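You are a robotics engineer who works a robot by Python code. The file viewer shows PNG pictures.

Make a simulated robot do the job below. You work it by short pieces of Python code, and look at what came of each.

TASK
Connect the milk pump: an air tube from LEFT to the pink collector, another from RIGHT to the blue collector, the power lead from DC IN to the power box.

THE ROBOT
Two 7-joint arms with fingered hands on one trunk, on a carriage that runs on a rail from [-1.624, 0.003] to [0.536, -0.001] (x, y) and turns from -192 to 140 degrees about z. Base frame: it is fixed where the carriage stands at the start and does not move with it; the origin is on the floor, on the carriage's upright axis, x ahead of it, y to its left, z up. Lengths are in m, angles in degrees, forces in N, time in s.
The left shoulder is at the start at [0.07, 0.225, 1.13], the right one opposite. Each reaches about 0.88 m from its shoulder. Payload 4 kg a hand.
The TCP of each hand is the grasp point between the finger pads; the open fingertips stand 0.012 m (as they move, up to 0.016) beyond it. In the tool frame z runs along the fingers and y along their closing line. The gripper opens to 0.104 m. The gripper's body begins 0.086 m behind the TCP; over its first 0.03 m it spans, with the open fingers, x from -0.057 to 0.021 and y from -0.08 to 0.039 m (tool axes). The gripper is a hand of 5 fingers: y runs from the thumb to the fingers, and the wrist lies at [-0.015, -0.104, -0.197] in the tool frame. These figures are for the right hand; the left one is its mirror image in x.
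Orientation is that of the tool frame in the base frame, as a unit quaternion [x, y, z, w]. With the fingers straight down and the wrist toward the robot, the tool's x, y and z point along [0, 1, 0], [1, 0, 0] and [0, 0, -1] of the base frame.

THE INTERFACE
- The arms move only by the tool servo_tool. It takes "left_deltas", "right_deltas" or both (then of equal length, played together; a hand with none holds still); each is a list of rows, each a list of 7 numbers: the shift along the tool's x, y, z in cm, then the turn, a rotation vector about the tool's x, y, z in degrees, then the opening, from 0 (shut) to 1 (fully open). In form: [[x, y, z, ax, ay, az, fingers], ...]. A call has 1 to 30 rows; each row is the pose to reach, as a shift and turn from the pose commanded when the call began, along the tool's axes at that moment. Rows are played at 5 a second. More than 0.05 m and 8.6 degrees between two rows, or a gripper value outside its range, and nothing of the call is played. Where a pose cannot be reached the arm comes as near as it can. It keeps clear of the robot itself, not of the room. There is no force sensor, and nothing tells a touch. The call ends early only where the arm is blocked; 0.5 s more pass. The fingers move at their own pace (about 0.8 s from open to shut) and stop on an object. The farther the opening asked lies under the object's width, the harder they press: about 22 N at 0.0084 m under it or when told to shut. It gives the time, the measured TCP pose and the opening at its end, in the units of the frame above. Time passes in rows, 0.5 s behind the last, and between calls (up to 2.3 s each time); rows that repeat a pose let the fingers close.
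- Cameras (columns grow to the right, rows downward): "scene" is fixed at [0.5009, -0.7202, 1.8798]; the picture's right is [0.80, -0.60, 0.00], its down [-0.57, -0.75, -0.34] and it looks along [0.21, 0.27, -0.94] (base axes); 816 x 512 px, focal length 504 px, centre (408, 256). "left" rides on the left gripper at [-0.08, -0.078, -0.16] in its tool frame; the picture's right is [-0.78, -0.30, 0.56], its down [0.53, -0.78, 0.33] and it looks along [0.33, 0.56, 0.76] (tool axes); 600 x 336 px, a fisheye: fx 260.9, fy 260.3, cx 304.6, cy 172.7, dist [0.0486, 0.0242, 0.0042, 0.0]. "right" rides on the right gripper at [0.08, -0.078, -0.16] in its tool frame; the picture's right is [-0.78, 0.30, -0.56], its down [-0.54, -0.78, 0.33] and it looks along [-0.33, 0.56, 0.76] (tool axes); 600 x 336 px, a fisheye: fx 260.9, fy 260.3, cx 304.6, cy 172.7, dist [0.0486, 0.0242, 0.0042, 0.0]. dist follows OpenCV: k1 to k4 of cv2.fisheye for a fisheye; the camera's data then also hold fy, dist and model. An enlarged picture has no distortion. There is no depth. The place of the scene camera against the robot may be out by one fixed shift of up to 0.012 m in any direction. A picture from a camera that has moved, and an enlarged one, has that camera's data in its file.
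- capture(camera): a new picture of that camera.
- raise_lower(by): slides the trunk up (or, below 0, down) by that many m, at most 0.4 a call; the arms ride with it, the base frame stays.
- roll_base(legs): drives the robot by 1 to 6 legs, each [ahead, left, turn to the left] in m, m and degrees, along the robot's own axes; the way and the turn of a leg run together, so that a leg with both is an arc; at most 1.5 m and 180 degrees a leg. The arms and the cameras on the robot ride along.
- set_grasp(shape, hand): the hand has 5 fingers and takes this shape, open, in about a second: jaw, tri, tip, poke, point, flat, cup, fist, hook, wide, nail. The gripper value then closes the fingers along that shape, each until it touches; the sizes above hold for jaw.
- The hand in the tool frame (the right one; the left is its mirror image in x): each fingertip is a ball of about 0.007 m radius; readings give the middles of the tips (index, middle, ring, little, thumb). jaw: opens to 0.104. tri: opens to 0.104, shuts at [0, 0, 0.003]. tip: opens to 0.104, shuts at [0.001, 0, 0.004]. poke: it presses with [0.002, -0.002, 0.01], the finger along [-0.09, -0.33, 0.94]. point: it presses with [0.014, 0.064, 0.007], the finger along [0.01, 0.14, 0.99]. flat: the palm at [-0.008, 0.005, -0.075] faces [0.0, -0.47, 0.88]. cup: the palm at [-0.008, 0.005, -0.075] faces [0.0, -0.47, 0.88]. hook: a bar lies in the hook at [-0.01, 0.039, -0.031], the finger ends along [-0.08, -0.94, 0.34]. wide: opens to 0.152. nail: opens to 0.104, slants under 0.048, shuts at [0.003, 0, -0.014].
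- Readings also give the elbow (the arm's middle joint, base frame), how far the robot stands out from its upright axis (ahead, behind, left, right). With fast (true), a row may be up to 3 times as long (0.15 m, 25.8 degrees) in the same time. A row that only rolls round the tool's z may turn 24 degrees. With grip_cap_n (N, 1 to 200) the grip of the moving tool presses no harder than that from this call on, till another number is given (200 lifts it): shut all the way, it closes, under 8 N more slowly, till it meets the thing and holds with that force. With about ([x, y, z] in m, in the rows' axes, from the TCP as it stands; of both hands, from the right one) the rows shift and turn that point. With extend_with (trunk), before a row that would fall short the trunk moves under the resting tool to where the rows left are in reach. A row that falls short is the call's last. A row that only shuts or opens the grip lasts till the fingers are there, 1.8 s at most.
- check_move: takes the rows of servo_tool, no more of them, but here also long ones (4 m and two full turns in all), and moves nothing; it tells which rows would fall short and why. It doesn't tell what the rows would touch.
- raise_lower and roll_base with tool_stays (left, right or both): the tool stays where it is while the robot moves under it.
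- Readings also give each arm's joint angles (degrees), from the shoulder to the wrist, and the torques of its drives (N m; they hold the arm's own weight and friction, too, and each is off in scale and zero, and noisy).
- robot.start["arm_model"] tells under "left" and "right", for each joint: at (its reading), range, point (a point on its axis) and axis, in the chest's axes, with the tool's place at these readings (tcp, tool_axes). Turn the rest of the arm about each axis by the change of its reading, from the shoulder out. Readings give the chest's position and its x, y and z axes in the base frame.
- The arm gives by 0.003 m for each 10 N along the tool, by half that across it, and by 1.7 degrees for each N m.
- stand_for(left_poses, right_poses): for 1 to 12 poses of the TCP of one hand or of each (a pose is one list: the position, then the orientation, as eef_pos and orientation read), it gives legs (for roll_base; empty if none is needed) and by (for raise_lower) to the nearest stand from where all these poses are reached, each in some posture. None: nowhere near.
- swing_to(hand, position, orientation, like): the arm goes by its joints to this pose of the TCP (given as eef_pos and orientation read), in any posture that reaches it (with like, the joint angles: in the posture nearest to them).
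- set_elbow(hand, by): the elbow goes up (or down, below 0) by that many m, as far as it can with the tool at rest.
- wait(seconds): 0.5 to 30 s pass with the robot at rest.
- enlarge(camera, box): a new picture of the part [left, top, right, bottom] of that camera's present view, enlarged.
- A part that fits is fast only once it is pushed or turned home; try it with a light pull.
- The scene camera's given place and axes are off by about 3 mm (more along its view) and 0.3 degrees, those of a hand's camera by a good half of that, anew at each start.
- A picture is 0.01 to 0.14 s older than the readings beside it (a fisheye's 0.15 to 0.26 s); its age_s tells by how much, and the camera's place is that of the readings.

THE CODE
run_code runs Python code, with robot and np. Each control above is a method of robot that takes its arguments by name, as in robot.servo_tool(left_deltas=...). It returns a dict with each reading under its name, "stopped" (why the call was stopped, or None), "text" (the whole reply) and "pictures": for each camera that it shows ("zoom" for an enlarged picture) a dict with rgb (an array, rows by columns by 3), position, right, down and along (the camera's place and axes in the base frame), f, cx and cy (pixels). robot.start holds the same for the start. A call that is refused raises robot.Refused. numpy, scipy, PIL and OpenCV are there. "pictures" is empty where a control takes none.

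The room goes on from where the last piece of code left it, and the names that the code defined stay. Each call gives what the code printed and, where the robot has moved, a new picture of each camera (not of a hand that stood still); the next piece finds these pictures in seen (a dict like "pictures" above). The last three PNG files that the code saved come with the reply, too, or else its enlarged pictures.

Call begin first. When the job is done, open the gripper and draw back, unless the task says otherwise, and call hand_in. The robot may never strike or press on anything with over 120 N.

Request:
begin()

```text
The code runs in /workdir/runs/start0.
clock: 0.0
left_eef_pos: [0.6394, -0.054, 1.1875]
left_orientation: [0.707, 0.708, 0.0, 0.0]
left_width: 0.1034
left_shape: jaw
left_fingertips: [[-0.0062, 0.0583, 0.0034], [0.0109, 0.0594, 0.004], [0.0288, 0.0602, 0.001], [0.043, 0.057, -0.019], [-0.0001, -0.0593, 0.0022]]
left_joint angles: [100.6, -3.5, -54.7, 59.8, 47.5, -104.1, 49.3]
left_joint torques: [19.98, -2.4, 3.52, 1.61, -0.21, 0.51, 0.16]
left_elbow: [0.3988, 0.1875, 1.2044]
right_eef_pos: [0.4287, -0.4549, 1.1913]
right_orientation: [0.707, 0.707, 0.0, 0.0]
right_width: 0.1038
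right_shape: jaw
right_fingertips: [[0.0063, 0.0583, 0.0023], [-0.0107, 0.0598, 0.0041], [-0.0286, 0.059, -0.0004], [-0.0427, 0.0574, -0.0194], [0.0013, -0.0593, 0.0017]]
right_joint angles: [13.0, 102.5, 24.0, 104.3, 100.9, -86.8, 19.1]
right_joint torques: [5.63, 13.14, 6.2, -2.15, -0.22, 0.75, 0.04]
right_elbow: [0.068, -0.5517, 1.2145]
trunk travel left (down, up): [-0.625, 0.315]
robot x, y, heading: [-0.002, 0.0002, 0.2]
stands out: [0.756, 1.844, 0.287, 0.624]
chest position: [0.0001, 0.0009, 1.1301]
chest axes: [[1.0, 0.0, 0.0], [0.0, 1.0, 0.0], [0.0, 0.0, 1.0]]
at 0 s; pictures: scene, right, left
```

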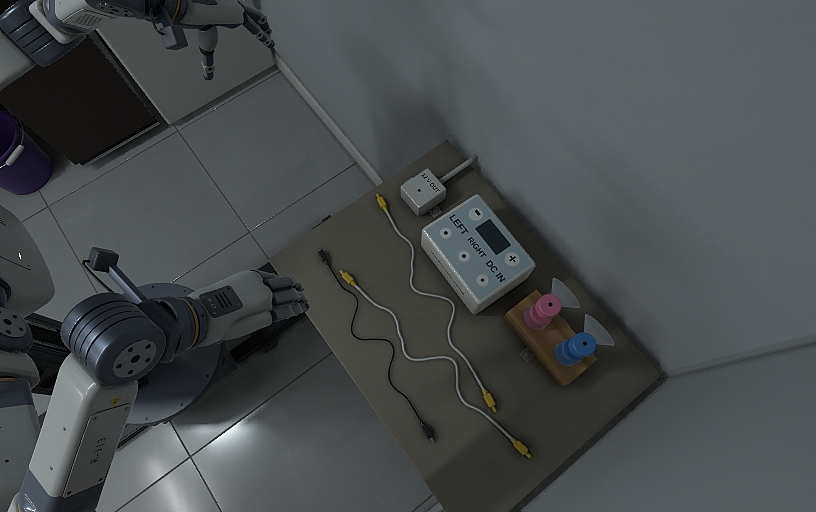

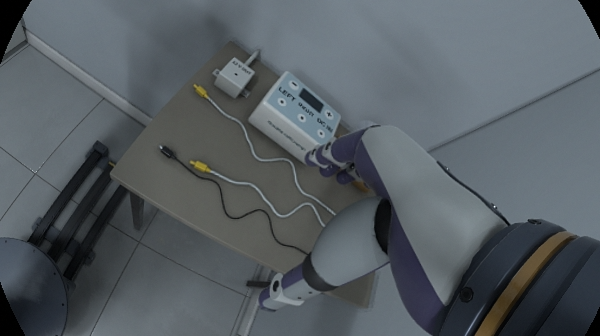

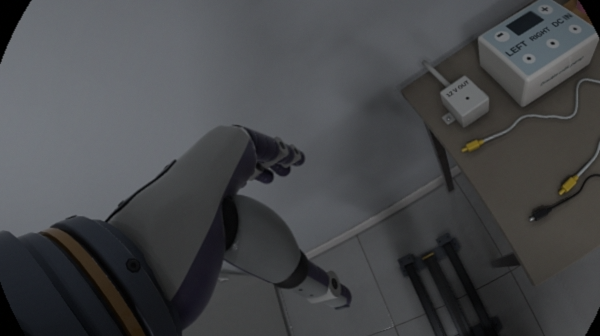

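```python
import json
print(robot.start.keys())
for k,v in robot.start['pictures'].items():
    print(k,{a:(b if a!='rgb' else b.shape) for a,b in v.items()})
print(robot.start['arm_model'])
r=robot.enlarge(camera='scene',box=[390,140,550,320])
r=robot.enlarge(camera='scene',box=[490,260,630,400])
r=robot.enlarge(camera='scene',box=[300,180,420,300])
```

```text
dict_keys(['stopped', 'text', 'clock', 'left_eef_pos', 'left_orientation', 'left_width', 'left_shape', 'left_fingertips', 'left_joint angles', 'left_joint torques', 'left_elbow', 'right_eef_pos', 'right_orientation', 'right_width', 'right_shape', 'right_fingertips', 'right_joint angles', 'right_joint torques', 'right_elbow', 'trunk travel left (down, up)', 'robot x, y, heading', 'stands out', 'chest position', 'chest axes', 'pictures', 'arm_model'])
scene {'position': array([ 0.5009, -0.7202,  1.8798]), 'right': array([ 0.7965, -0.6047,  0.    ]), 'down': array([-0.5682, -0.7485, -0.3419]), 'along': array([ 0.2068,  0.2724, -0.9397]), 'f': 503.9, 'cx': 408.0, 'cy': 256.0, 'age_s': 0.019, 'rgb': (512, 816, 3)}
right {'position': array([ 0.3526, -0.373 ,  1.3517]), 'right': array([ 0.2956, -0.7754,  0.5581]), 'down': array([-0.7767, -0.5352, -0.3322]), 'along': array([ 0.5563, -0.3352, -0.7604]), 'f': 260.9, 'cx': 304.6, 'cy': 172.7, 'fy': 260.3, 'dist': array([0.0486, 0.0242, 0.0042, 0.    ]), 'model': 'fisheye', 'age_s': 0.183, 'rgb': (336, 600, 3)}
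left {'position': array([ 0.559 , -0.1356,  1.3479]), 'right': array([-0.2953, -0.7765, -0.5565]), 'down': array([-0.7767,  0.5344, -0.3335]), 'along': array([ 0.5564,  0.3338, -0.7609]), 'f': 260.9, 'cx': 304.6, 'cy': 172.7, 'fy': 260.3, 'dist': array([0.0486, 0.0242, 0.0042, 0.    ]), 'model': 'fisheye', 'age_s': 0.191, 'rgb': (336, 600, 3)}
{'left': {'at': [100.63, -3.53, -54.71, 59.76, 47.53, -104.08, 49.28], 'range': [[-66.0, 170.0], [-23.0, 147.0], [-147.0, 147.0], [2.0, 144.0], [-164.0, 164.0], [-115.0, 115.0], [-172.0, 172.0]], 'point': [[0.07, 0.155, 0.0], [0.07, 0.225, 0.0], [0.17, 0.2187, 0.0188], [0.4004, 0.1877, 0.0738], [0.4557, 0.1196, 0.1303], [0.5339, -0.0403, 0.2554], [0.567, -0.0403, 0.2115]], 'axis': [[0.0, -1.0, 0.0], [-0.1846, 0.0, 0.9828], [-0.981, 0.0616, -0.1842], [0.1157, -0.5765, -0.8088], [-0.3593, 0.7349, -0.5752], [-0.605, -0.6527, -0.456], [-0.6018, -0.0002, 0.7986]], 'slides': [False, False, False, False, False, False, False], 'tcp': [0.6383, -0.0553, 0.0582], 'tool_axes': [[-0.0004, 1.0, -0.0001], [1.0, 0.0004, 0.0], [0.0, -0.0001, -1.0]]}, 'right': {'at': [13.02, 102.48, 24.03, 104.3, 100.93, -86.76, 19.07], 'range': [[-66.0, 170.0], [-23.0, 147.0], [-147.0, 147.0], [2.0, 144.0], [-164.0, 164.0], [-115.0, 115.0], [-172.0, 172.0]], 'point': [[0.07, -0.155, 0.0], [0.07, -0.225, 0.0], [0.065, -0.3246, 0.0215], [0.0694, -0.5552, 0.0834], [0.1531, -0.5403, 0.144], [0.3244, -0.4693, 0.2577], [0.3575, -0.4693, 0.2138]], 'axis': [[0.0, -1.0, 0.0], [-0.9743, 0.0, -0.2253], [-0.0487, -0.9764, 0.2105], [-0.5976, 0.1974, 0.7771], [0.7875, 0.3264, 0.5227], [0.2611, -0.9451, 0.1967], [0.6018, 0.0, -0.7986]], 'slides': [False, False, False, False, False, False, False], 'tcp': [0.4289, -0.4543, 0.0605], 'tool_axes': [[-0.0001, 1.0, -0.0001], [1.0, 0.0001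, 0.0], [0.0, -0.0001, -1.0]]}}
at 0 s; pictures: 002_zoom.png, 003_zoom.png, 004_zoom.png
```

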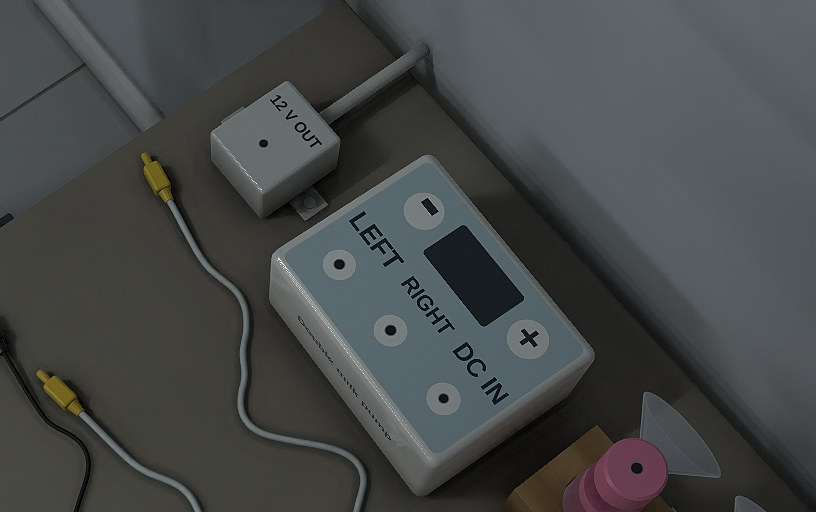

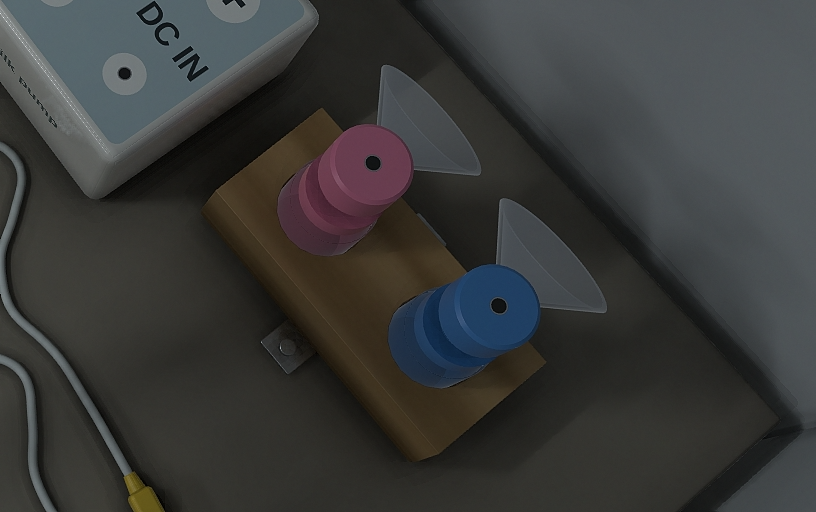

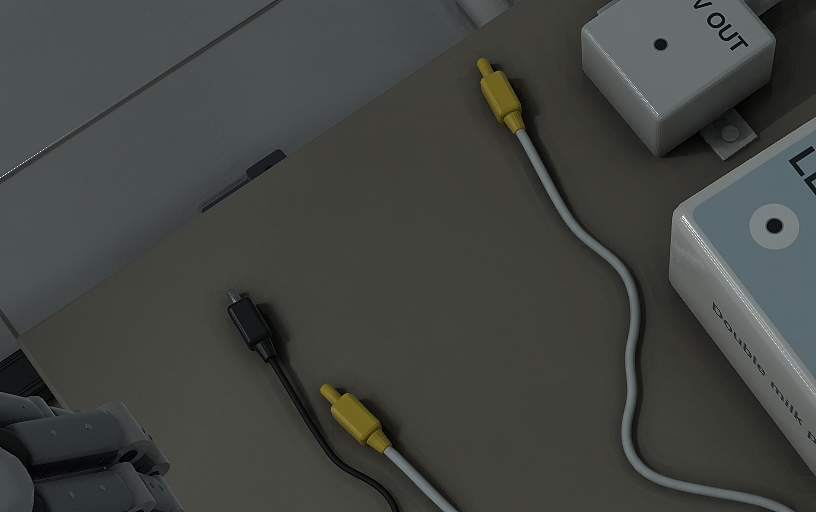

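```python
r=robot.enlarge(camera='scene',box=[400,360,560,480])
r=robot.enlarge(camera='scene',box=[305,235,385,295])
r=robot.enlarge(camera='right',box=[120,30,360,240])
print({a:b for a,b in r['pictures']['zoom'].items() if a!='rgb'})
```

```text
{'position': array([ 0.3526, -0.373 ,  1.3517]), 'right': array([ 0.2956, -0.7754,  0.5581]), 'down': array([-0.7767, -0.5352, -0.3322]), 'along': array([ 0.5563, -0.3352, -0.7604]), 'f': 526.5, 'cx': 476.0, 'cy': 403.5, 'age_s': 0.183}
at 0 s; pictures: 005_zoom.png, 006_zoom.png, 007_zoom.png
```

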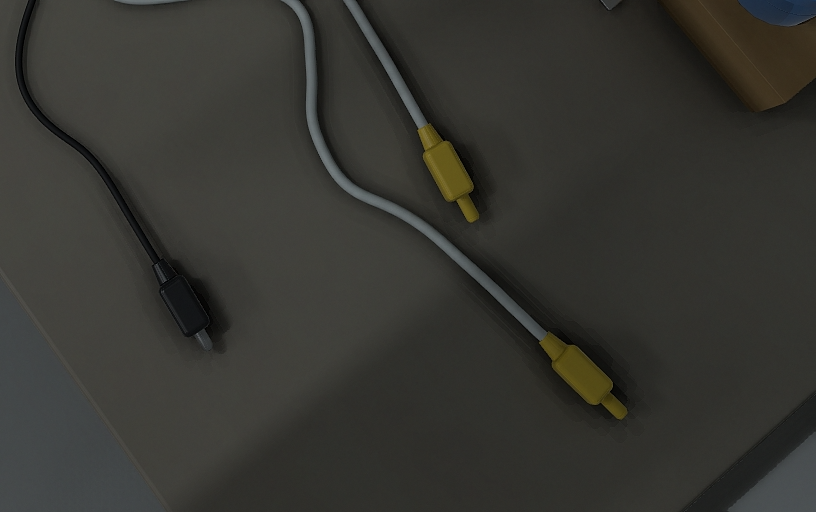

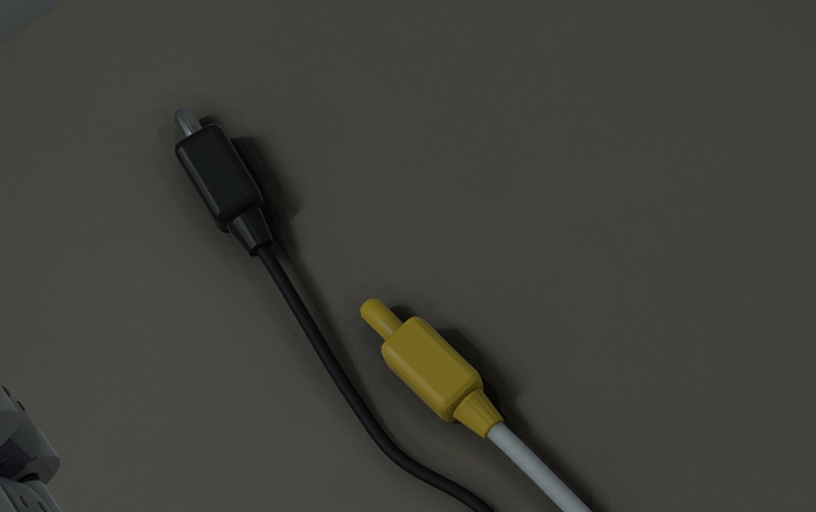

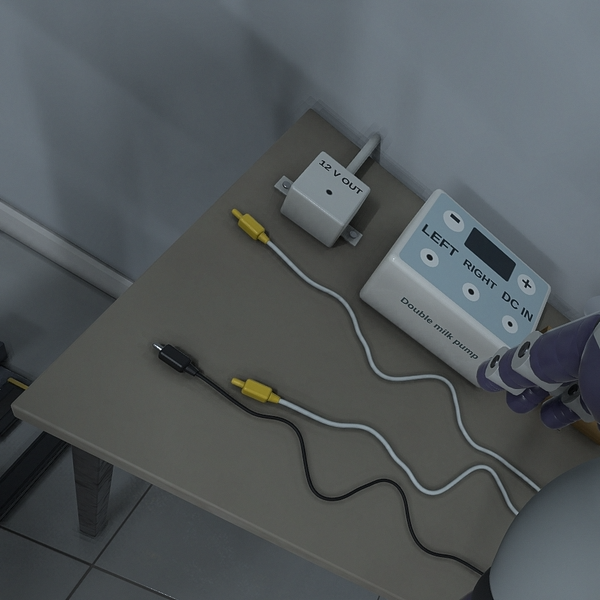

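```python
import numpy as np, cv2
from scipy.spatial.transform import Rotation as Rot
from PIL import Image, ImageDraw
np.set_printoptions(precision=4,suppress=True,linewidth=160)
def ray(p,u,v):
    if p.get('model')=='fisheye':
        K=np.array([[p['f'],0,p['cx']],[0,p['fy'],p['cy']],[0,0,1.]])
        x,y=cv2.fisheye.undistortPoints(np.array([[[u,v]]],float),K,np.array(p['dist'],float))[0,0]
    else:
        x=(u-p['cx'])/p['f'];y=(v-p['cy'])/p['f']
    d=x*np.array(p['right'])+y*np.array(p['down'])+np.array(p['along'])
    return np.array(p['position'],float),d/np.linalg.norm(d)
def proj(p,X):
    X=np.array(X,float)-p['position']
    c=np.array([X@p['right'],X@p['down'],X@p['along']])
    if p.get('model')=='fisheye':
        r=np.hypot(c[0],c[1]);th=np.arctan2(r,c[2]);k=p['dist']
        td=th*(1+k[0]*th**2+k[1]*th**4+k[2]*th**6+k[3]*th**8)
        return np.array([p['cx']+p['f']*td*c[0]/r,p['cy']+p['fy']*td*c[1]/r])
    return np.array([p['cx']+p['f']*c[0]/c[2],p['cy']+p['f']*c[1]/c[2]])
def tri(rays):
    A=np.zeros((3,3));b=np.zeros(3)
    for o,d in rays:
        M=np.eye(3)-np.outer(d,d);A+=M;b+=M@o
    X=np.linalg.solve(A,b)
    return X,[round(float(np.linalg.norm(np.cross(X-o,d)))*1000,2) for o,d in rays]
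def onz(p,u,v,z):
    o,d=ray(p,u,v);return o+d*(z-o[2])/d[2]
def zoom(cam,box):
    return robot.enlarge(camera=cam,box=[int(round(b)) for b in box])['pictures']['zoom']
zr=r['pictures']['zoom']
zs1=zoom('scene',[390,140,550,320]);zs2=zoom('scene',[490,260,630,400]);zs3=zoom('scene',[300,180,420,300]);zs4=zoom('scene',[400,360,560,480])
for z in (zs1,zs2,zs3,zs4): print(z['f'],z['cx'],z['cy'],z['rgb'].shape)
pairs={'12V':((zs1,263.5,143.5),(zr,329,192)),'LEFT':((zs1,339,264.5),(zr,429.5,257.5)),'RIGHT':((zs1,390,330),(zr,471,291.5)),'DC':((zs1,443,398),(zr,510,324)),
'y1tip':((zs3,482,61),(zr,234,211)),'y2tip':((zs3,324,387),(zr,233,381)),'ktip':((zs3,231,291),(zr,156,346)),'corner':((zs3,18,338),(zr,12,405))}
for k,v in pairs.items(): print(k,*tri([ray(*a) for a in v]))
zl=zoom('left',[400,0,600,250])
```

```text
1433.2 231.6 330.0 (512, 816, 3)
1842.7 -147.9 -14.6 (512, 816, 3)
2149.8 612.8 324.3 (512, 816, 3)
2149.8 100.8 -443.7 (512, 816, 3)
12V [ 0.8401 -0.3145  0.8648] [1.62, 1.62]
LEFT [ 0.8074 -0.446   0.9131] [0.97, 0.97]
RIGHT [ 0.8044 -0.5083  0.9141] [0.8, 0.8]
DC [ 0.8015 -0.5707  0.9144] [0.42, 0.42]
y1tip [ 0.7708 -0.2452  0.819 ] [1.31, 1.31]
y2tip [ 0.5941 -0.3487  0.8166] [0.02, 0.02]
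ktip [ 0.5852 -0.2748  0.8161] [0.21, 0.21]
corner [ 0.4815 -0.2208  0.7997] [0.63, 0.63]
at 0 s; pictures: 010_zoom.png, 011_zoom.png, 012_zoom.png
```

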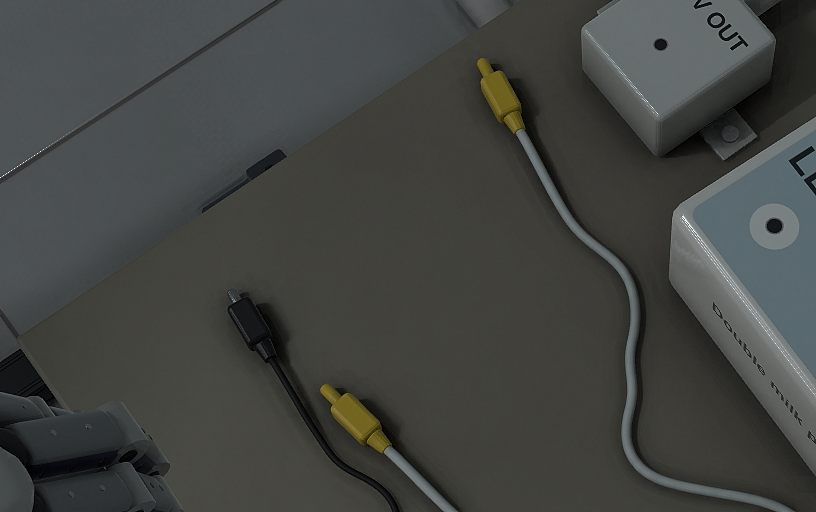

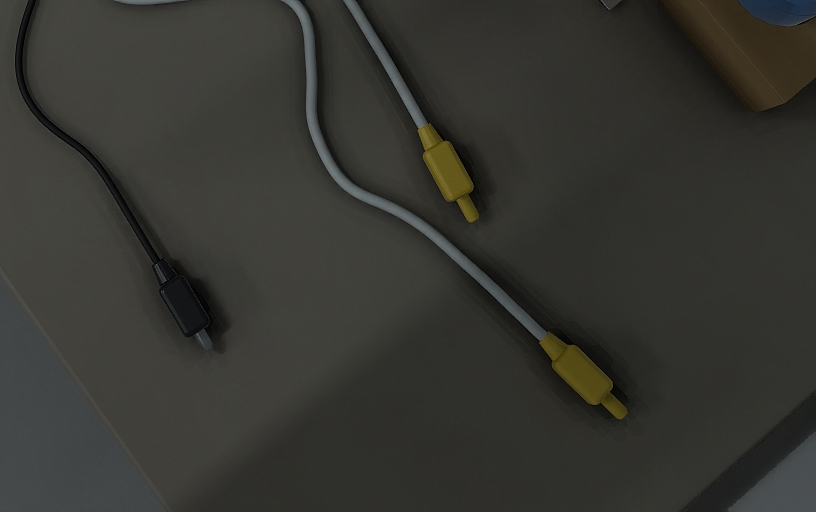

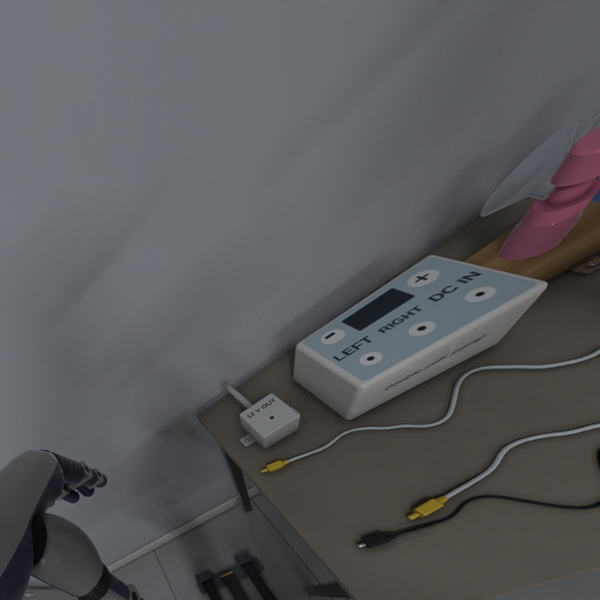

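```python
pairs={'12V':((zs1,263.5,143.5),(zr,329,192),(zl,271.5,417.5)),'LEFT':((zs1,339,264.5),(zr,429.5,257.5),(zl,371.5,358.5)),'RIGHT':((zs1,390,330),(zr,471,291.5),(zl,422,328.5)),'DC':((zs1,443,398),(zr,510,324),(zl,480.5,294))}
for k,v in pairs.items(): print(k,*tri([ray(*a) for a in v]), tri([ray(*a) for a in v[1:]]))
S=robot.start['pictures']['scene']
for n,(z,a,b) in {'y1L':(zs3,(482,61),(519,130)),'y2L':(zs3,(324,387),(387,449)),'kL':(zs3,(231,291),(271,359)),'y1R':(zs4,(475,219),(424,126)),'y2R':(zs4,(624,415),(545,339)),'kR':(zs4,(209,348),(159,262))}.items():
    A=onz(z,*a,.816);B=onz(z,*b,.816);print(n,A,B,np.linalg.norm(A-B),np.degrees(np.arctan2(*(A-B)[[1,0]])))
for n,uv in {'c1':(270,258),'c2':(447,140),'c3':(663,376),'c4':(444,511),'c5':(511,511)}.items(): print(n,onz(S,*uv,.808))
for zz in (.92,.95,.98): print(zz,onz(zs2,373,162.5,zz),onz(zs2,499,305.5,zz))
print('stand',[onz(zs2,*uv,.84) for uv in [(215,195),(323,108),(546,362),(438,453)]])
print('bottle base',onz(zs2,325,207,.84),onz(zs2,438,340,.84))
print('pump',[onz(zs1,*uv,.914) for uv in [(272,257),(430,153),(595,353),(436,466)]])
print('box',[onz(zs1,*uv,.865) for uv in [(211,135),(288,80),(341,141),(262,195)]])
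cables={'t1':[(387,211),(397,232),(412,247),(412,283),(425,294),(450,300),(453,314),(449,332),(452,347),(467,362),(485,392)],
't2':[(355,285),(372,303),(392,313),(400,336),(408,357),(420,360),(445,356),(456,366),(457,388),(466,403),(485,415),(513,440)],
'k':[(330,267),(343,288),(358,299),(352,325),(357,337),(375,339),(393,345),(389,375),(394,388),(408,400),(424,423)]}
for k,v in cables.items():
    P=np.array([onz(S,*uv,.812) for uv in v]);print(k,np.linalg.norm(np.diff(P,axis=0),axis=1).sum());print(P[:,:2].round(3).tolist())
```

```text
12V [ 0.8358 -0.3165  0.869 ] [2.52, 2.92, 3.05] (array([ 0.8281, -0.3145,  0.8775]), [0.37, 0.37])
LEFT [ 0.8028 -0.447   0.917 ] [2.94, 2.62, 3.93] (array([ 0.7953, -0.4429,  0.9246]), [0.9, 0.9])
RIGHT [ 0.8003 -0.5087  0.9171] [2.72, 2.41, 3.89] (array([ 0.7933, -0.5039,  0.9242]), [1.12, 1.12])
DC [ 0.7975 -0.5708  0.9172] [2.78, 2.11, 3.95] (array([ 0.7906, -0.5653,  0.9239]), [1.14, 1.14])
y1L [ 0.771  -0.2452  0.816 ] [ 0.7624 -0.2913  0.816 ] 0.04682831716746419 79.46509581843952
y2L [ 0.5941 -0.3485  0.816 ] [ 0.6009 -0.3959  0.816 ] 0.04787678524658777 98.10776979397937
kL [ 0.5853 -0.2746  0.816 ] [ 0.5808 -0.319   0.816 ] 0.044635648391973856 84.19579974041713
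y1R [ 0.6742 -0.7849  0.816 ] [ 0.6826 -0.7376  0.816 ] 0.048047763946057045 -100.01753374569806
y2R [ 0.6726 -0.8919  0.816 ] [ 0.6653 -0.8452  0.816 ] 0.047270569681286734 -81.20306335333737
kR [ 0.5385 -0.7538  0.816 ] [ 0.5432 -0.7098  0.816 ] 0.04432044711512458 -96.14089372848612
c1 [ 0.4854 -0.2247  0.808 ]
c2 [ 0.9979 -0.2249  0.808 ]
c3 [ 0.999  -0.9426  0.808 ]
c4 [ 0.4779 -0.8643  0.808 ]
c5 [ 0.58   -0.9417  0.808 ]
0.92 [ 0.8733 -0.6911  0.92  ] [ 0.8734 -0.7874  0.92  ]
0.95 [ 0.8617 -0.692   0.95  ] [ 0.8617 -0.7853  0.95  ]
0.98 [ 0.85   -0.6929  0.98  ] [ 0.8501 -0.7832  0.98  ]
stand [array([ 0.8186, -0.6478,  0.84  ]), array([ 0.9034, -0.6467,  0.84  ]), array([ 0.9032, -0.8317,  0.84  ]), array([ 0.8209, -0.8314,  0.84  ])]
bottle base [ 0.8644 -0.6914  0.84  ] [ 0.8636 -0.7863  0.84  ]
pump [array([ 0.7713, -0.4129,  0.914 ]), array([ 0.9176, -0.4177,  0.914 ]), array([ 0.9093, -0.6108,  0.914 ]), array([ 0.7656, -0.6058,  0.914 ])]
box [array([ 0.8107, -0.2851,  0.865 ]), array([ 0.8898, -0.283 ,  0.865 ]), array([ 0.8894, -0.3516,  0.865 ]), array([ 0.8109, -0.3511,  0.865 ])]
t1 0.506385436537721
[[0.764, -0.292], [0.751, -0.349], [0.756, -0.399], [0.705, -0.467], [0.712, -0.504], [0.747, -0.548], [0.733, -0.576], [0.701, -0.601], [0.686, -0.63], [0.691, -0.674], [0.682, -0.743]]
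t2 0.510547256751086
[[0.601, -0.394], [0.607, -0.45], [0.629, -0.494], [0.613, -0.545], [0.599, -0.591], [0.616, -0.611], [0.663, -0.636], [0.668, -0.666], [0.641, -0.702], [0.637, -0.736], [0.653, -0.777], [0.667, -0.848]]
k 0.4498824236507364
[[0.581, -0.326], [0.576, -0.384], [0.588, -0.424], [0.545, -0.464], [0.538, -0.491], [0.566, -0.518], [0.589, -0.551], [0.545, -0.596], [0.538, -0.624], [0.547, -0.66], [0.545, -0.715]]
at 0 s; pictures: none, as the robot has not moved
```

```python
import time
ST={'last':robot.start}
def upd(r):
    ST['last']=r
    if r.get('stopped'): print('STOPPED:',r['stopped'])
    return r
def pose(h,r=None):
    r=r or ST['last']
    return np.array(r[h+'_eef_pos'],float),Rot.from_quat(r[h+'_orientation']).as_matrix()
for sh in ('tri','nail','tip'):
    r=upd(robot.set_grasp(shape=sh,hand='right'))
    print(sh,r['right_width'],r['right_fingertips'])
    for g in (0.4,0.25,0.13,0):
        r=upd(robot.servo_tool(right_deltas=[[0,0,0,0,0,0,g]]*3))
        print(' ',g,r['right_width'],r['right_fingertips'])
    if sh!='tri':
        z=zoom('right',[230,80,430,260])
print(r['text'])
```

```text
tri 0.1022 [[0.0079, 0.0578, 0.0028], [-0.0094, 0.0593, 0.0043], [-0.0247, -0.0083, -0.0506], [-0.0363, -0.0083, -0.0554], [0.0013, -0.0593, 0.0017]]
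  0.4 0.0416 [[0.0091, 0.0269, 0.0038], [-0.0089, 0.0278, 0.0041], [-0.0248, -0.0076, -0.0554], [-0.0362, -0.0083, -0.062], [-0.0006, -0.0291, 0.0035]]
  0.25 0.0244 [[0.0086, 0.0193, 0.0037], [-0.0091, 0.0205, 0.004], [-0.0248, -0.0076, -0.0554], [-0.0362, -0.0083, -0.062], [-0.0001, -0.021, 0.0024]]
  0.13 0.0128 [[0.0081, 0.0135, 0.0043], [-0.009, 0.0143, 0.0033], [-0.0255, -0.0068, -0.0566], [-0.0367, -0.008, -0.0621], [-0.0005, -0.0136, 0.0027]]
  0 0.0001 [[0.0087, 0.0033, 0.0033], [-0.0107, 0.0005, 0.0015], [-0.0252, -0.0072, -0.0622], [-0.0365, -0.0079, -0.0668], [-0.0001, 0.0003, 0.0011]]
nail 0.0963 [[0.0017, 0.0528, 0.0038], [-0.0091, -0.0043, -0.0435], [-0.0253, -0.0068, -0.0569], [-0.0362, -0.0077, -0.0649], [-0.0007, -0.0565, 0.0018]]
  0.4 0.0411 [[0.0013, 0.028, -0.0148], [-0.0091, -0.0023, -0.0481], [-0.0255, -0.0068, -0.056], [-0.0363, -0.0082, -0.0624], [0.0012, -0.0289, -0.0147]]
  0.25 0.026 [[0.002, 0.0208, -0.0142], [-0.0095, -0.0045, -0.0476], [-0.0255, -0.0068, -0.056], [-0.0363, -0.0082, -0.0624], [0.002, -0.0204, -0.0146]]
  0.13 0.0129 [[0.0033, 0.0141, -0.0131], [-0.0095, -0.0045, -0.0476], [-0.0248, -0.007, -0.0547], [-0.0368, -0.008, -0.0608], [0.0035, -0.0145, -0.0153]]
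  0 0.0002 [[0.0049, 0.0035, -0.014], [-0.0082, -0.0045, -0.0515], [-0.0246, -0.0067, -0.0589], [-0.0355, -0.0076, -0.0645], [0.0027, -0.0065, -0.015]]
tip 0.0937 [[-0.0012, 0.0543, 0.0051], [-0.0086, -0.0037, -0.0474], [-0.026, -0.0068, -0.0578], [-0.0371, -0.0081, -0.0629], [0.0009, -0.0546, 0.0035]]
  0.4 0.0418 [[-0.0001, 0.0283, 0.0044], [-0.0084, -0.0041, -0.0462], [-0.0257, -0.0079, -0.0551], [-0.0359, -0.0082, -0.0616], [0.0001, -0.0289, 0.003]]
  0.25 0.0276 [[0.0, 0.0203, 0.0037], [-0.0084, -0.0041, -0.0462], [-0.025, -0.0069, -0.0557], [-0.0372, -0.0081, -0.0621], [-0.0004, -0.0206, 0.0028]]
  0.13 0.0135 [[0.0012, 0.0132, 0.0042], [-0.0084, -0.0041, -0.0462], [-0.0241, -0.007, -0.0548], [-0.0361, -0.008, -0.0611], [0.0001, -0.0148, 0.0026]]
  0 0.0 [[0.0016, 0.0034, 0.0043], [-0.0092, -0.0026, -0.0522], [-0.0241, -0.0066, -0.0611], [-0.036, -0.0077, -0.0672], [-0.0017, -0.0044, 0.0016]]
clock: 21.8
left_eef_pos: [0.6393, -0.054, 1.1876]
left_orientation: [0.707, 0.708, 0.0, 0.0]
left_width: 0.1034
left_shape: jaw
left_fingertips: [[-0.0062, 0.0583, 0.0034], [0.0109, 0.0594, 0.004], [0.0288, 0.0602, 0.001], [0.043, 0.057, -0.019], [-0.0001, -0.0593, 0.0022]]
left_joint angles: [100.6, -3.5, -54.7, 59.8, 47.5, -104.1, 49.3]
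left_joint torques: [20.27, -2.58, 3.59, 1.46, -0.24, 0.55, 0.18]
left_elbow: [0.3988, 0.1875, 1.2044]
right_eef_pos: [0.4286, -0.455, 1.1913]
right_orientation: [0.707, 0.707, 0.0, 0.0]
right_width: 0.0
right_shape: tip
right_fingertips: [[0.0016, 0.0034, 0.0043], [-0.0092, -0.0026, -0.0522], [-0.0241, -0.0066, -0.0611], [-0.036, -0.0077, -0.0672], [-0.0017, -0.0044, 0.0016]]
right_joint angles: [13.0, 102.5, 24.0, 104.3, 100.9, -86.8, 19.1]
right_joint torques: [5.97, 13.45, 6.33, -2.2, -0.26, 0.72, 0.0]
right_elbow: [0.068, -0.5517, 1.2145]
right joints allow a turn about the tool's z of: [130.0, -110.0]
trunk travel left (down, up): [-0.625, 0.315]
robot x, y, heading: [-0.002, 0.0002, 0.2]
stands out: [0.756, 1.844, 0.287, 0.624]
chest position: [0.0001, 0.0009, 1.1301]
chest axes: [[1.0, 0.0, 0.0], [0.0, 1.0, 0.0], [0.0, 0.0, 1.0]]
at 22 s; pictures: scene, right, 023_zoom.png, 029_zoom.png
```

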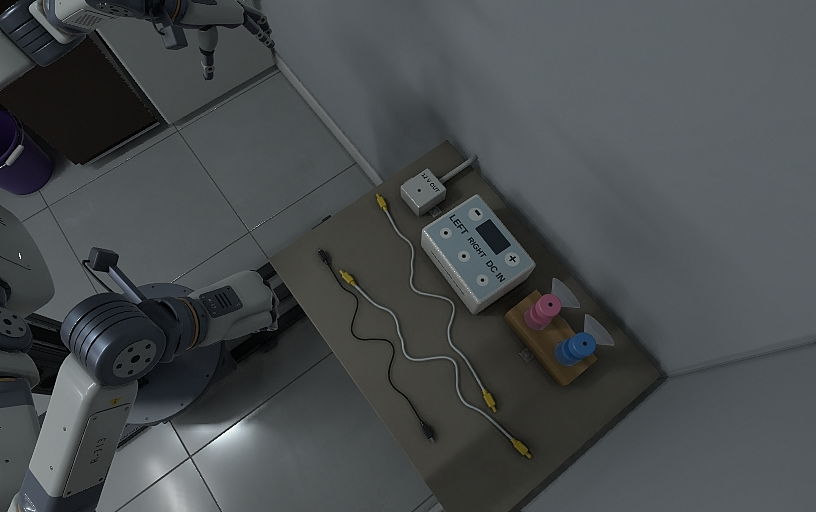

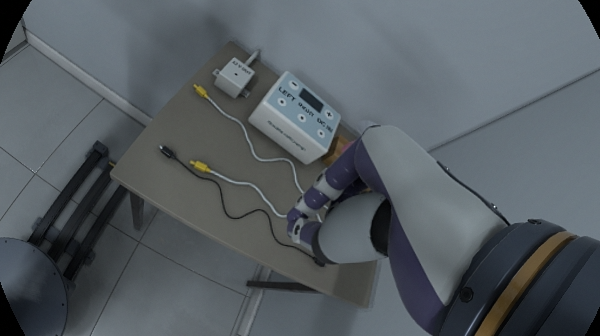

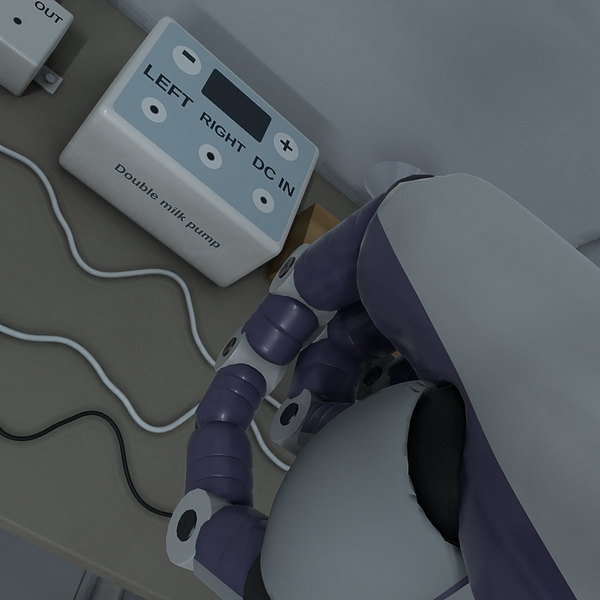

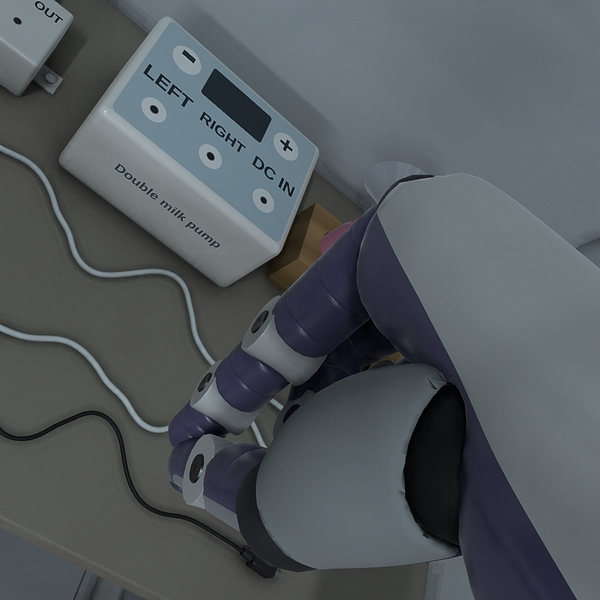

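```python
from scipy.optimize import least_squares
AM=robot.start['arm_model']
def rv(v): return Rot.from_rotvec(v).as_matrix()
def Rz(d): return rv([0,0,np.radians(d)])
def unit(v): v=np.array(v,float);return v/np.linalg.norm(v)
def fk(h,q,full=False):
    m=AM[h];R=np.eye(3);t=np.zeros(3);pts=[]
    for i in range(7):
        a=unit(m['axis'][i]);p=np.array(m['point'][i])
        pts.append(R@p+t)
        Ri=rv(a*np.radians(q[i]-m['at'][i]))
        t=R@(p-Ri@p)+t;R=R@Ri
    P=R@np.array(m['tcp'])+t;Rt=R@np.array(m['tool_axes']).T
    return (P,Rt,np.array(pts)) if full else (P,Rt)
for h in AM:
    P,R,pts=fk(h,AM[h]['at'],True);print(h,np.linalg.norm(pts[3]-pts[1]),np.linalg.norm(pts[5]-pts[3]),R.T@(pts[5]-P))
def ik_all(h,P,R,stand,n=25,seed=0):
    bx,hd,cz=stand;C=Rz(hd);Pc=C.T@(np.array(P)-[bx,0,cz]);Rc=C.T@R
    rg=np.array(AM[h]['range']);rs=np.random.RandomState(seed);out=[]
    def f(q):
        p,r=fk(h,q);return np.r_[(p-Pc)*10,Rot.from_matrix(r@Rc.T).as_rotvec()]
    for i in range(n):
        q0=rg[:,0]+(rg[:,1]-rg[:,0])*rs.uniform(.1,.9,7)
        s=least_squares(f,q0,bounds=(rg[:,0]+3,rg[:,1]-3),max_nfev=60,x_scale=50)
        if s.cost<1e-6:
            pts=fk(h,s.x,True)[2];out.append((s.x,C@pts[3]+[bx,0,cz],np.minimum(s.x-rg[:,0],rg[:,1]-s.x).min()))
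    return out
CMD={}
def sync(h): CMD[h]=pose(h)
GR={'left':1.0,'right':0.0}
def rows_to(h,P,R,g=None,step=0.03,astep=7.0,start=None,n=None):
    P0,R0=CMD[h]
    Ps,Rs=start if start is not None else (P0,R0)
    w=Rot.from_matrix(Rs.T@R).as_rotvec()
    n=n or max(1,int(np.ceil(max(np.linalg.norm(P-Ps)/step,np.degrees(np.linalg.norm(w))/astep))))
    g=GR[h] if g is None else g
    rows=[]
    for i in range(1,n+1):
        Pi=Ps+(P-Ps)*i/n;Ri=Rs@rv(w*i/n)
        rows.append([*(R0.T@(Pi-P0)*100),*np.degrees(Rot.from_matrix(R0.T@Ri).as_rotvec()),g])
    return [[float(x) for x in r] for r in rows]
def status(h):
    r=ST['last'];P,R=pose(h)
    print(h,'P',P,'z',R[:,2],'y',R[:,1],'w',r[h+'_width'],'q',r[h+'_joint angles'],'elbow',r[h+'_elbow'],'chest',r['chest position'])
def move(h,P,R=None,g=None,step=0.03,astep=7.0,hold=0,quiet=False,**kw):
    P=np.array(P,float);R=CMD[h][1] if R is None else R
    if g is not None: GR[h]=g
    Ps,Rs=CMD[h];w=Rot.from_matrix(Rs.T@R).as_rotvec()
    n=max(1,int(np.ceil(max(np.linalg.norm(P-Ps)/step,np.degrees(np.linalg.norm(w))/astep))))
    k=int(np.ceil(n/(30-hold)))
    for j in range(1,k+1):
        Pj=Ps+(P-Ps)*j/k;Rj=Rs@rv(w*j/k)
        rows=rows_to(h,Pj,Rj,n=int(np.ceil(n/k)))
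        if j==k: rows+= [rows[-1]]*hold
        r=upd(robot.servo_tool(**{h+'_deltas':rows},**kw))
        if r.get('stopped'):
            print(r['text'][:600]);sync(h);status(h);raise RuntimeError('stopped')
        CMD[h]=(Pj,Rj)
    Pm,Rm=pose(h)
    if not quiet: print(h,'at',Pm,'err mm',((Pm-P)*1000).round(1),'deg',np.degrees(Rot.from_matrix(Rm@R.T).as_rotvec()).round(2),'w',r[h+'_width'],'q',r[h+'_joint angles'],'elb',r[h+'_elbow'])
    return r
def check(h,poses):
    P0,R0=CMD[h];rows=[]
    for P,R in poses: rows.append([float(x) for x in [*(R0.T@(np.array(P)-P0)*100),*np.degrees(Rot.from_matrix(R0.T@R).as_rotvec()),GR[h]]])
    r=robot.check_move(**{h+'_deltas':rows});print(r['text']);return r
def frame(y,z):
    z=unit(z);y=np.array(y,float);y=unit(y-(y@z)*z);return np.array([np.cross(y,z),y,z]).T
def quat(R): return [float(x) for x in Rot.from_matrix(R).as_quat()]
sync('left');sync('right')
print('disc',[onz(S,*uv,.15) for uv in [(222,345),(205,392),(150,421),(160,283)]])
t=time.time()
Rp=frame([1,0,0],[0,.6,-.8]);Ri=frame([1,0,0],[0,-.8,-.6])
for stand in [(0.3,-30,1.2),(0.35,0,1.2),(0.4,-45,1.2)]:
  for nm,P,R in [('pick',[.6,-.37,.82],Rp),('LEFT',[.795,-.443,.94],Ri),('blue',[.85,-.785,.98],Ri)]:
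    o=ik_all('right',P,R,stand,8);print(stand,nm,len(o),[(x[0].round(),x[1].round(2)) for x in sorted(o,key=lambda x:-x[2])[:1]])
print(time.time()-t)
```

```text
left 0.3405905019227635 0.3206007018083398 [ 0.015  -0.1044 -0.1972]
right 0.3405700515312526 0.3205999064254386 [-0.015  -0.1045 -0.1972]
disc [array([ 0.1765, -0.0916,  0.15  ]), array([ 0.0526, -0.1939,  0.15  ]), array([-0.1358, -0.166 ,  0.15  ]), array([0.1115, 0.2366, 0.15  ])]
(0.3, -30, 1.2) pick 1 [(array([ 61.,  65., -95., 105., -62.,  23., 169.]), array([ 0.22, -0.56,  1.12]))]
(0.3, -30, 1.2) LEFT 6 [(array([ 37.,  10., -41.,  97., -19., -84., -11.]), array([ 0.41, -0.38,  0.94]))]
(0.3, -30, 1.2) blue 6 [(array([ 71.,  19., -40.,  29.,  16., -36., -34.]), array([ 0.47, -0.47,  1.11]))]
(0.35, 0, 1.2) pick 5 [(array([-31., 111., -53., 120.,  73.,  43.,  38.]), array([ 0.49, -0.55,  1.29]))]
(0.35, 0, 1.2) LEFT 3 [(array([ 11.,  63., -28., 132.,  -2., -98.,  21.]), array([ 0.47, -0.52,  1.04]))]
(0.35, 0, 1.2) blue 7 [(array([  4.,  63.,  16.,  80.,  24., -50., -26.]), array([ 0.45, -0.53,  1.05]))]
(0.4, -45, 1.2) pick 3 [(array([ 46.,  59., -76., 107., 106., -37., -10.]), array([ 0.19, -0.51,  1.07]))]
(0.4, -45, 1.2) LEFT 4 [(array([ 39.,  10., -56., 106., -14., -86.,  -8.]), array([ 0.41, -0.4 ,  0.94]))]
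(0.4, -45, 1.2) blue 6 [(array([ 77.,  18., -75.,  42.,  35., -35., -20.]), array([ 0.46, -0.5 ,  1.13]))]
16.922267198562622
at 22 s; pictures: none, as the robot has not moved
```

```python
move('left',[0.43,0.02,1.2],step=0.04)
r=upd(robot.roll_base(legs=[[0.3,0,0]]));print(r['text'])
sync('left');sync('right')
```

```text
left at [0.4286 0.0179 1.2008] err mm [-1.4 -2.1  0.8] deg [0. 0. 0.] w 0.1037 q [121.1, 22.6, -72.6, 109.1, 89.7, -106.1, 85.6] elb [0.3425, 0.3401, 1.3003]
clock: 27.0
left_eef_pos: [0.7267, 0.0186, 1.2018]
left_orientation: [0.706, 0.708, 0.0, 0.0]
left_width: 0.1037
left_shape: jaw
left_fingertips: [[-0.0062, 0.0583, 0.0034], [0.0109, 0.0594, 0.004], [0.0288, 0.0602, 0.001], [0.043, 0.057, -0.019], [-0.0001, -0.0593, 0.0022]]
left_joint angles: [121.1, 22.6, -72.6, 109.1, 89.7, -106.1, 85.6]
left_joint torques: [14.09, -3.04, 4.01, -3.65, -0.53, 0.04, 0.31]
left_elbow: [0.6398, 0.338, 1.3024]
right_eef_pos: [0.728, -0.4544, 1.1919]
right_orientation: [0.706, 0.708, 0.0, 0.0]
right_width: 0.0
right_shape: tip
right_fingertips: [[0.0016, 0.0034, 0.0043], [-0.0091, -0.0019, -0.0589], [-0.0252, -0.004, -0.0662], [-0.0368, -0.0068, -0.0698], [-0.0017, -0.0044, 0.0016]]
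right_joint angles: [13.1, 102.4, 24.0, 104.4, 100.8, -86.8, 19.1]
right_joint torques: [6.24, 12.9, 6.17, -1.79, -0.31, 0.73, 0.04]
right_elbow: [0.368, -0.5541, 1.2133]
trunk travel left (down, up): [-0.626, 0.314]
robot x, y, heading: [0.2991, 0.0004, 0.0]
stands out: [0.504, 2.144, 0.406, 0.624]
chest position: [0.2998, 0.0003, 1.13]
chest axes: [[1.0, 0.0013, 0.0006], [-0.0013, 1.0, -0.0001], [-0.0006, 0.0001, 1.0]]
at 27 s; pictures: scene, right, left
```

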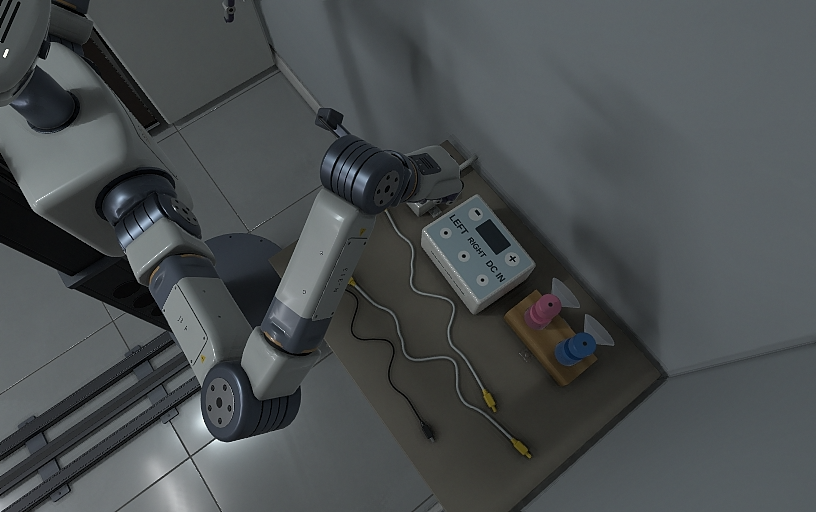

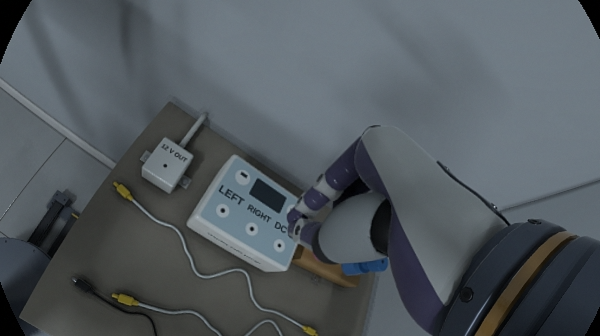

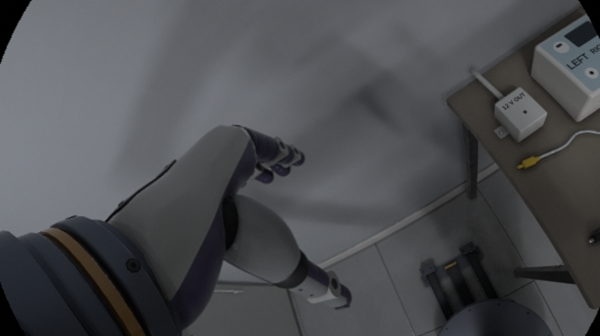

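```python
H={'12V':np.array([0.829,-0.3145,0.876]),'LEFT':np.array([0.796,-0.443,0.924]),'RIGHT':np.array([0.794,-0.504,0.924]),'DC':np.array([0.791,-0.565,0.924]),'pink':np.array([0.855,-0.69,0.96]),'blue':np.array([0.855,-0.783,0.96])}
def cap(cam):
    r=robot.capture(camera=cam);return r['pictures'][cam]
def look(cam,X,half=50,p=None):
    p=p or cap(cam);u,v=proj(p,X);h,w=p['rgb'].shape[:2]
    if not(0<=u<w and 0<=v<h): return None
    hx=half*(1.594 if cam=='scene' else 1)
    l=np.clip(u-hx,0,w-2*hx);t=np.clip(v-half,0,h-2*half)
    z=zoom(cam,[l,t,l+2*hx,t+2*half]);z['cam']=cam
    if cam!='scene': z['tcp']=pose(cam)
    return z
def blob(z,uv,rad,maxd=40):
    g=z['rgb'].astype(float).max(2);g=cv2.GaussianBlur(g,(0,0),1.0)
    u,v=[int(round(a)) for a in uv];h,w=g.shape
    if not(5<u<w-5 and 5<v<h-5): return None
    s=max(rad*.6,1.5)
    dog=cv2.GaussianBlur(g,(0,0),s*2.2)-cv2.GaussianBlur(g,(0,0),s)
    Y,X=np.mgrid[:h,:w];m=(X-u)**2+(Y-v)**2<maxd**2
    i=np.argmax(np.where(m,dog,-1e9));v0,u0=divmod(i,w)
    d=np.hypot(X-u0,Y-v0);lo=g[d<max(rad*.3,1.5)].min();hi=np.median(g[(d>rad*1.6)&(d<rad*2.2)])
    mk=((g<(lo+hi)/2)&(d<rad*2)).astype(np.uint8);n,lab=cv2.connectedComponents(mk);mk=lab==lab[v0,u0]
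    if lab[v0,u0]==0: return None
    c=max(cv2.findContours(mk.astype(np.uint8),cv2.RETR_EXTERNAL,cv2.CHAIN_APPROX_NONE)[0],key=len)
    if len(c)<6: return None
    e=cv2.fitEllipse(cv2.convexHull(c) if len(cv2.convexHull(c))>5 else c)
    return np.array(e[0]),e,hi-lo
OBS=[]
def sheet(tiles,name,cols=6,sz=200):
    n=len(tiles);rows=(n+cols-1)//cols;im=Image.new('RGB',(min(cols,n)*sz,rows*sz))
    for i,t in enumerate(tiles): im.paste(t.resize((sz,sz),Image.LANCZOS),((i%cols)*sz,(i//cols)*sz))
    im.save(name)
def bright(a,g=0.7): return (255*(a/255.)**g).astype(np.uint8)
def survey(cam,names,tol=0.012):
    p=cap(cam);tiles=[]
    for k in names:
        z=look(cam,H[k],42 if cam=='scene' else 50,p)
        if z is None: continue
        D=(H[k]-z['position'])@z['along'];sc=z['f']/D
        uv=proj(z,H[k]);b=blob(z,uv,0.0037*sc,tol*sc)
        if b is None: continue
        OBS.append(dict(k=k,cam=cam,z=z,uv=b[0],e=b[1]))
        R_=int(0.02*sc);im=Image.fromarray(bright(z['rgb'])).crop((int(b[0][0])-R_,int(b[0][1])-R_,int(b[0][0])+R_,int(b[0][1])+R_)).resize((200,200),Image.BICUBIC)
        a=np.array(im);f=100/R_;c=((b[0]-b[0].astype(int)+R_+.5)*f-.5)
        cv2.ellipse(a,((c[0],c[1]),(b[1][1][0]*f,b[1][1][1]*f),b[1][2]),(255,255,0),1)
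        cv2.putText(a,f"{len(OBS)-1} {k} {max(b[1][1])/sc*1000:.1f}",(3,14),0,.5,(255,255,255),1);tiles.append(Image.fromarray(a))
    return tiles
T=survey('right',['12V','LEFT','RIGHT','DC'])
Ri=frame([1,0,0],[0,-.707,-.707])
check('right',[([0.74,-0.42,1.08],Ri),([0.8,-0.7,1.1],Ri),([0.75,-0.8,1.14],frame([1,0,0],[0,0,-1]))])
move('right',[0.74,-0.45,1.10],Ri,hold=1)
T+=survey('right',['12V','LEFT','RIGHT','DC'])
sheet(T,'s.png')
```

```text
right hand would fall short: row 3 (row 3: the arm is stretched; short by 0.014 m and 5.0 degrees; the last pose is in reach with the trunk moved by 0.1 m; with extend_with the robot looks for a place from which the rows are in reach)
right fingertips at the last pose, as now bent (base frame): [[0.753, -0.798, 1.135], [0.748, -0.809, 1.198], [0.746, -0.825, 1.205], [0.744, -0.837, 1.209], [0.746, -0.802, 1.137]]
right at [ 0.7411 -0.45    1.0975] err mm [ 1.1  0.  -2.5] deg [ 0.03  0.19 -0.17] w 0.0 q [-2.2, 116.3, 15.4, 131.6, 61.9, -83.0, 36.2] elb [0.3939, -0.5291, 1.2833]
at 29 s; pictures: scene, right, s.png
```

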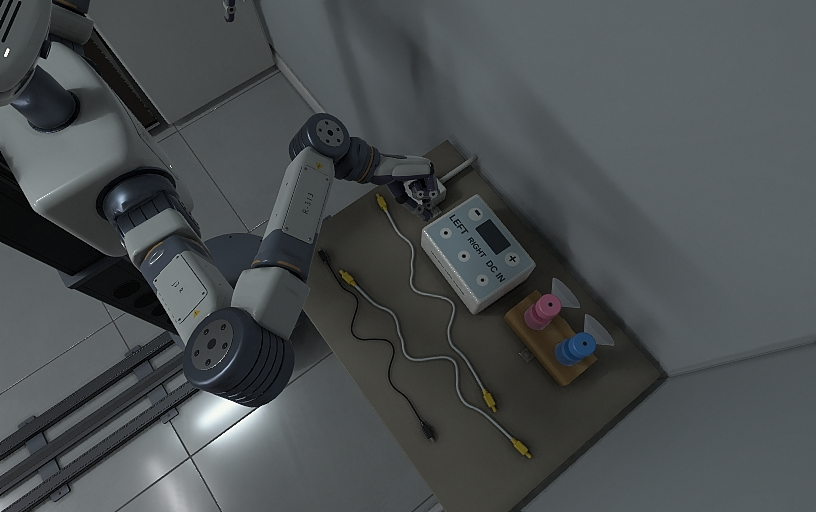

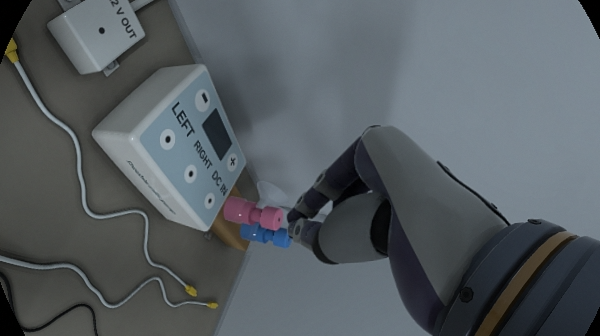

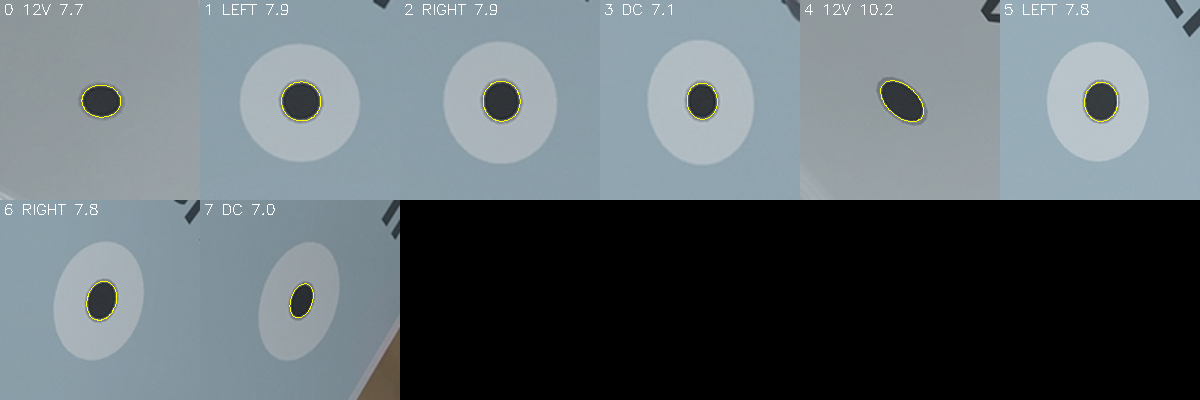

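```python
p=cap('right')
for k,uv,s in (('pink',(278,217),(373,162.5)),('blue',(288,238),(499,305.5))):
    print(k,tri([ray(p,*uv),ray(zs2,*s)]))
move('right',[0.80,-0.68,1.13],Ri,hold=2)
p=cap('right');z=zoom('right',[130,110,290,270])
print(ST['last']['text'])
```

```text
pink (array([ 0.8505, -0.693 ,  0.9756]), [1.12, 1.12])
blue (array([ 0.8491, -0.7839,  0.9762]), [2.36, 2.36])
right at [ 0.8017 -0.6794  1.1286] err mm [ 1.7  0.6 -1.4] deg [ 0.1   0.12 -0.14] w 0.0 q [5.1, 104.6, 5.4, 92.6, 62.4, -62.9, -4.5] elb [0.3845, -0.553, 1.2205]
clock: 31.2
left_eef_pos: [0.728, 0.019, 1.2016]
left_orientation: [0.706, 0.708, 0.0, 0.0]
left_width: 0.1037
left_shape: jaw
left_fingertips: [[-0.0062, 0.0583, 0.0034], [0.0109, 0.0594, 0.004], [0.0288, 0.0602, 0.001], [0.043, 0.057, -0.019], [-0.0001, -0.0593, 0.0022]]
left_joint angles: [121.1, 22.6, -72.6, 109.0, 89.7, -106.1, 85.6]
left_joint torques: [14.68, -3.53, 4.2, -3.99, -0.43, 0.05, 0.2]
left_elbow: [0.6398, 0.338, 1.3024]
right_eef_pos: [0.8017, -0.6794, 1.1286]
right_orientation: [0.654, 0.653, -0.271, 0.269]
right_width: 0.0
right_shape: tip
right_fingertips: [[0.0016, 0.0034, 0.0043], [-0.0091, -0.0019, -0.0589], [-0.0252, -0.004, -0.0662], [-0.0368, -0.0068, -0.0698], [-0.0022, -0.0037, 0.0015]]
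right_joint angles: [5.1, 104.6, 5.4, 92.6, 62.4, -62.9, -4.5]
right_joint torques: [8.29, 15.14, 7.04, -1.34, -0.69, 0.57, 0.11]
right_elbow: [0.3845, -0.553, 1.2205]
right joints allow a turn about the tool's z of: [180.0, -150.0]
trunk travel left (down, up): [-0.626, 0.314]
robot x, y, heading: [0.2992, 0.0004, 0.0]
stands out: [0.544, 2.144, 0.406, 0.697]
chest position: [0.2982, -0.0015, 1.1305]
chest axes: [[1.0, 0.0014, 0.0001], [-0.0014, 1.0, -0.0001], [-0.0001, 0.0001, 1.0]]
at 31 s; pictures: scene, right, 050_zoom.png
```

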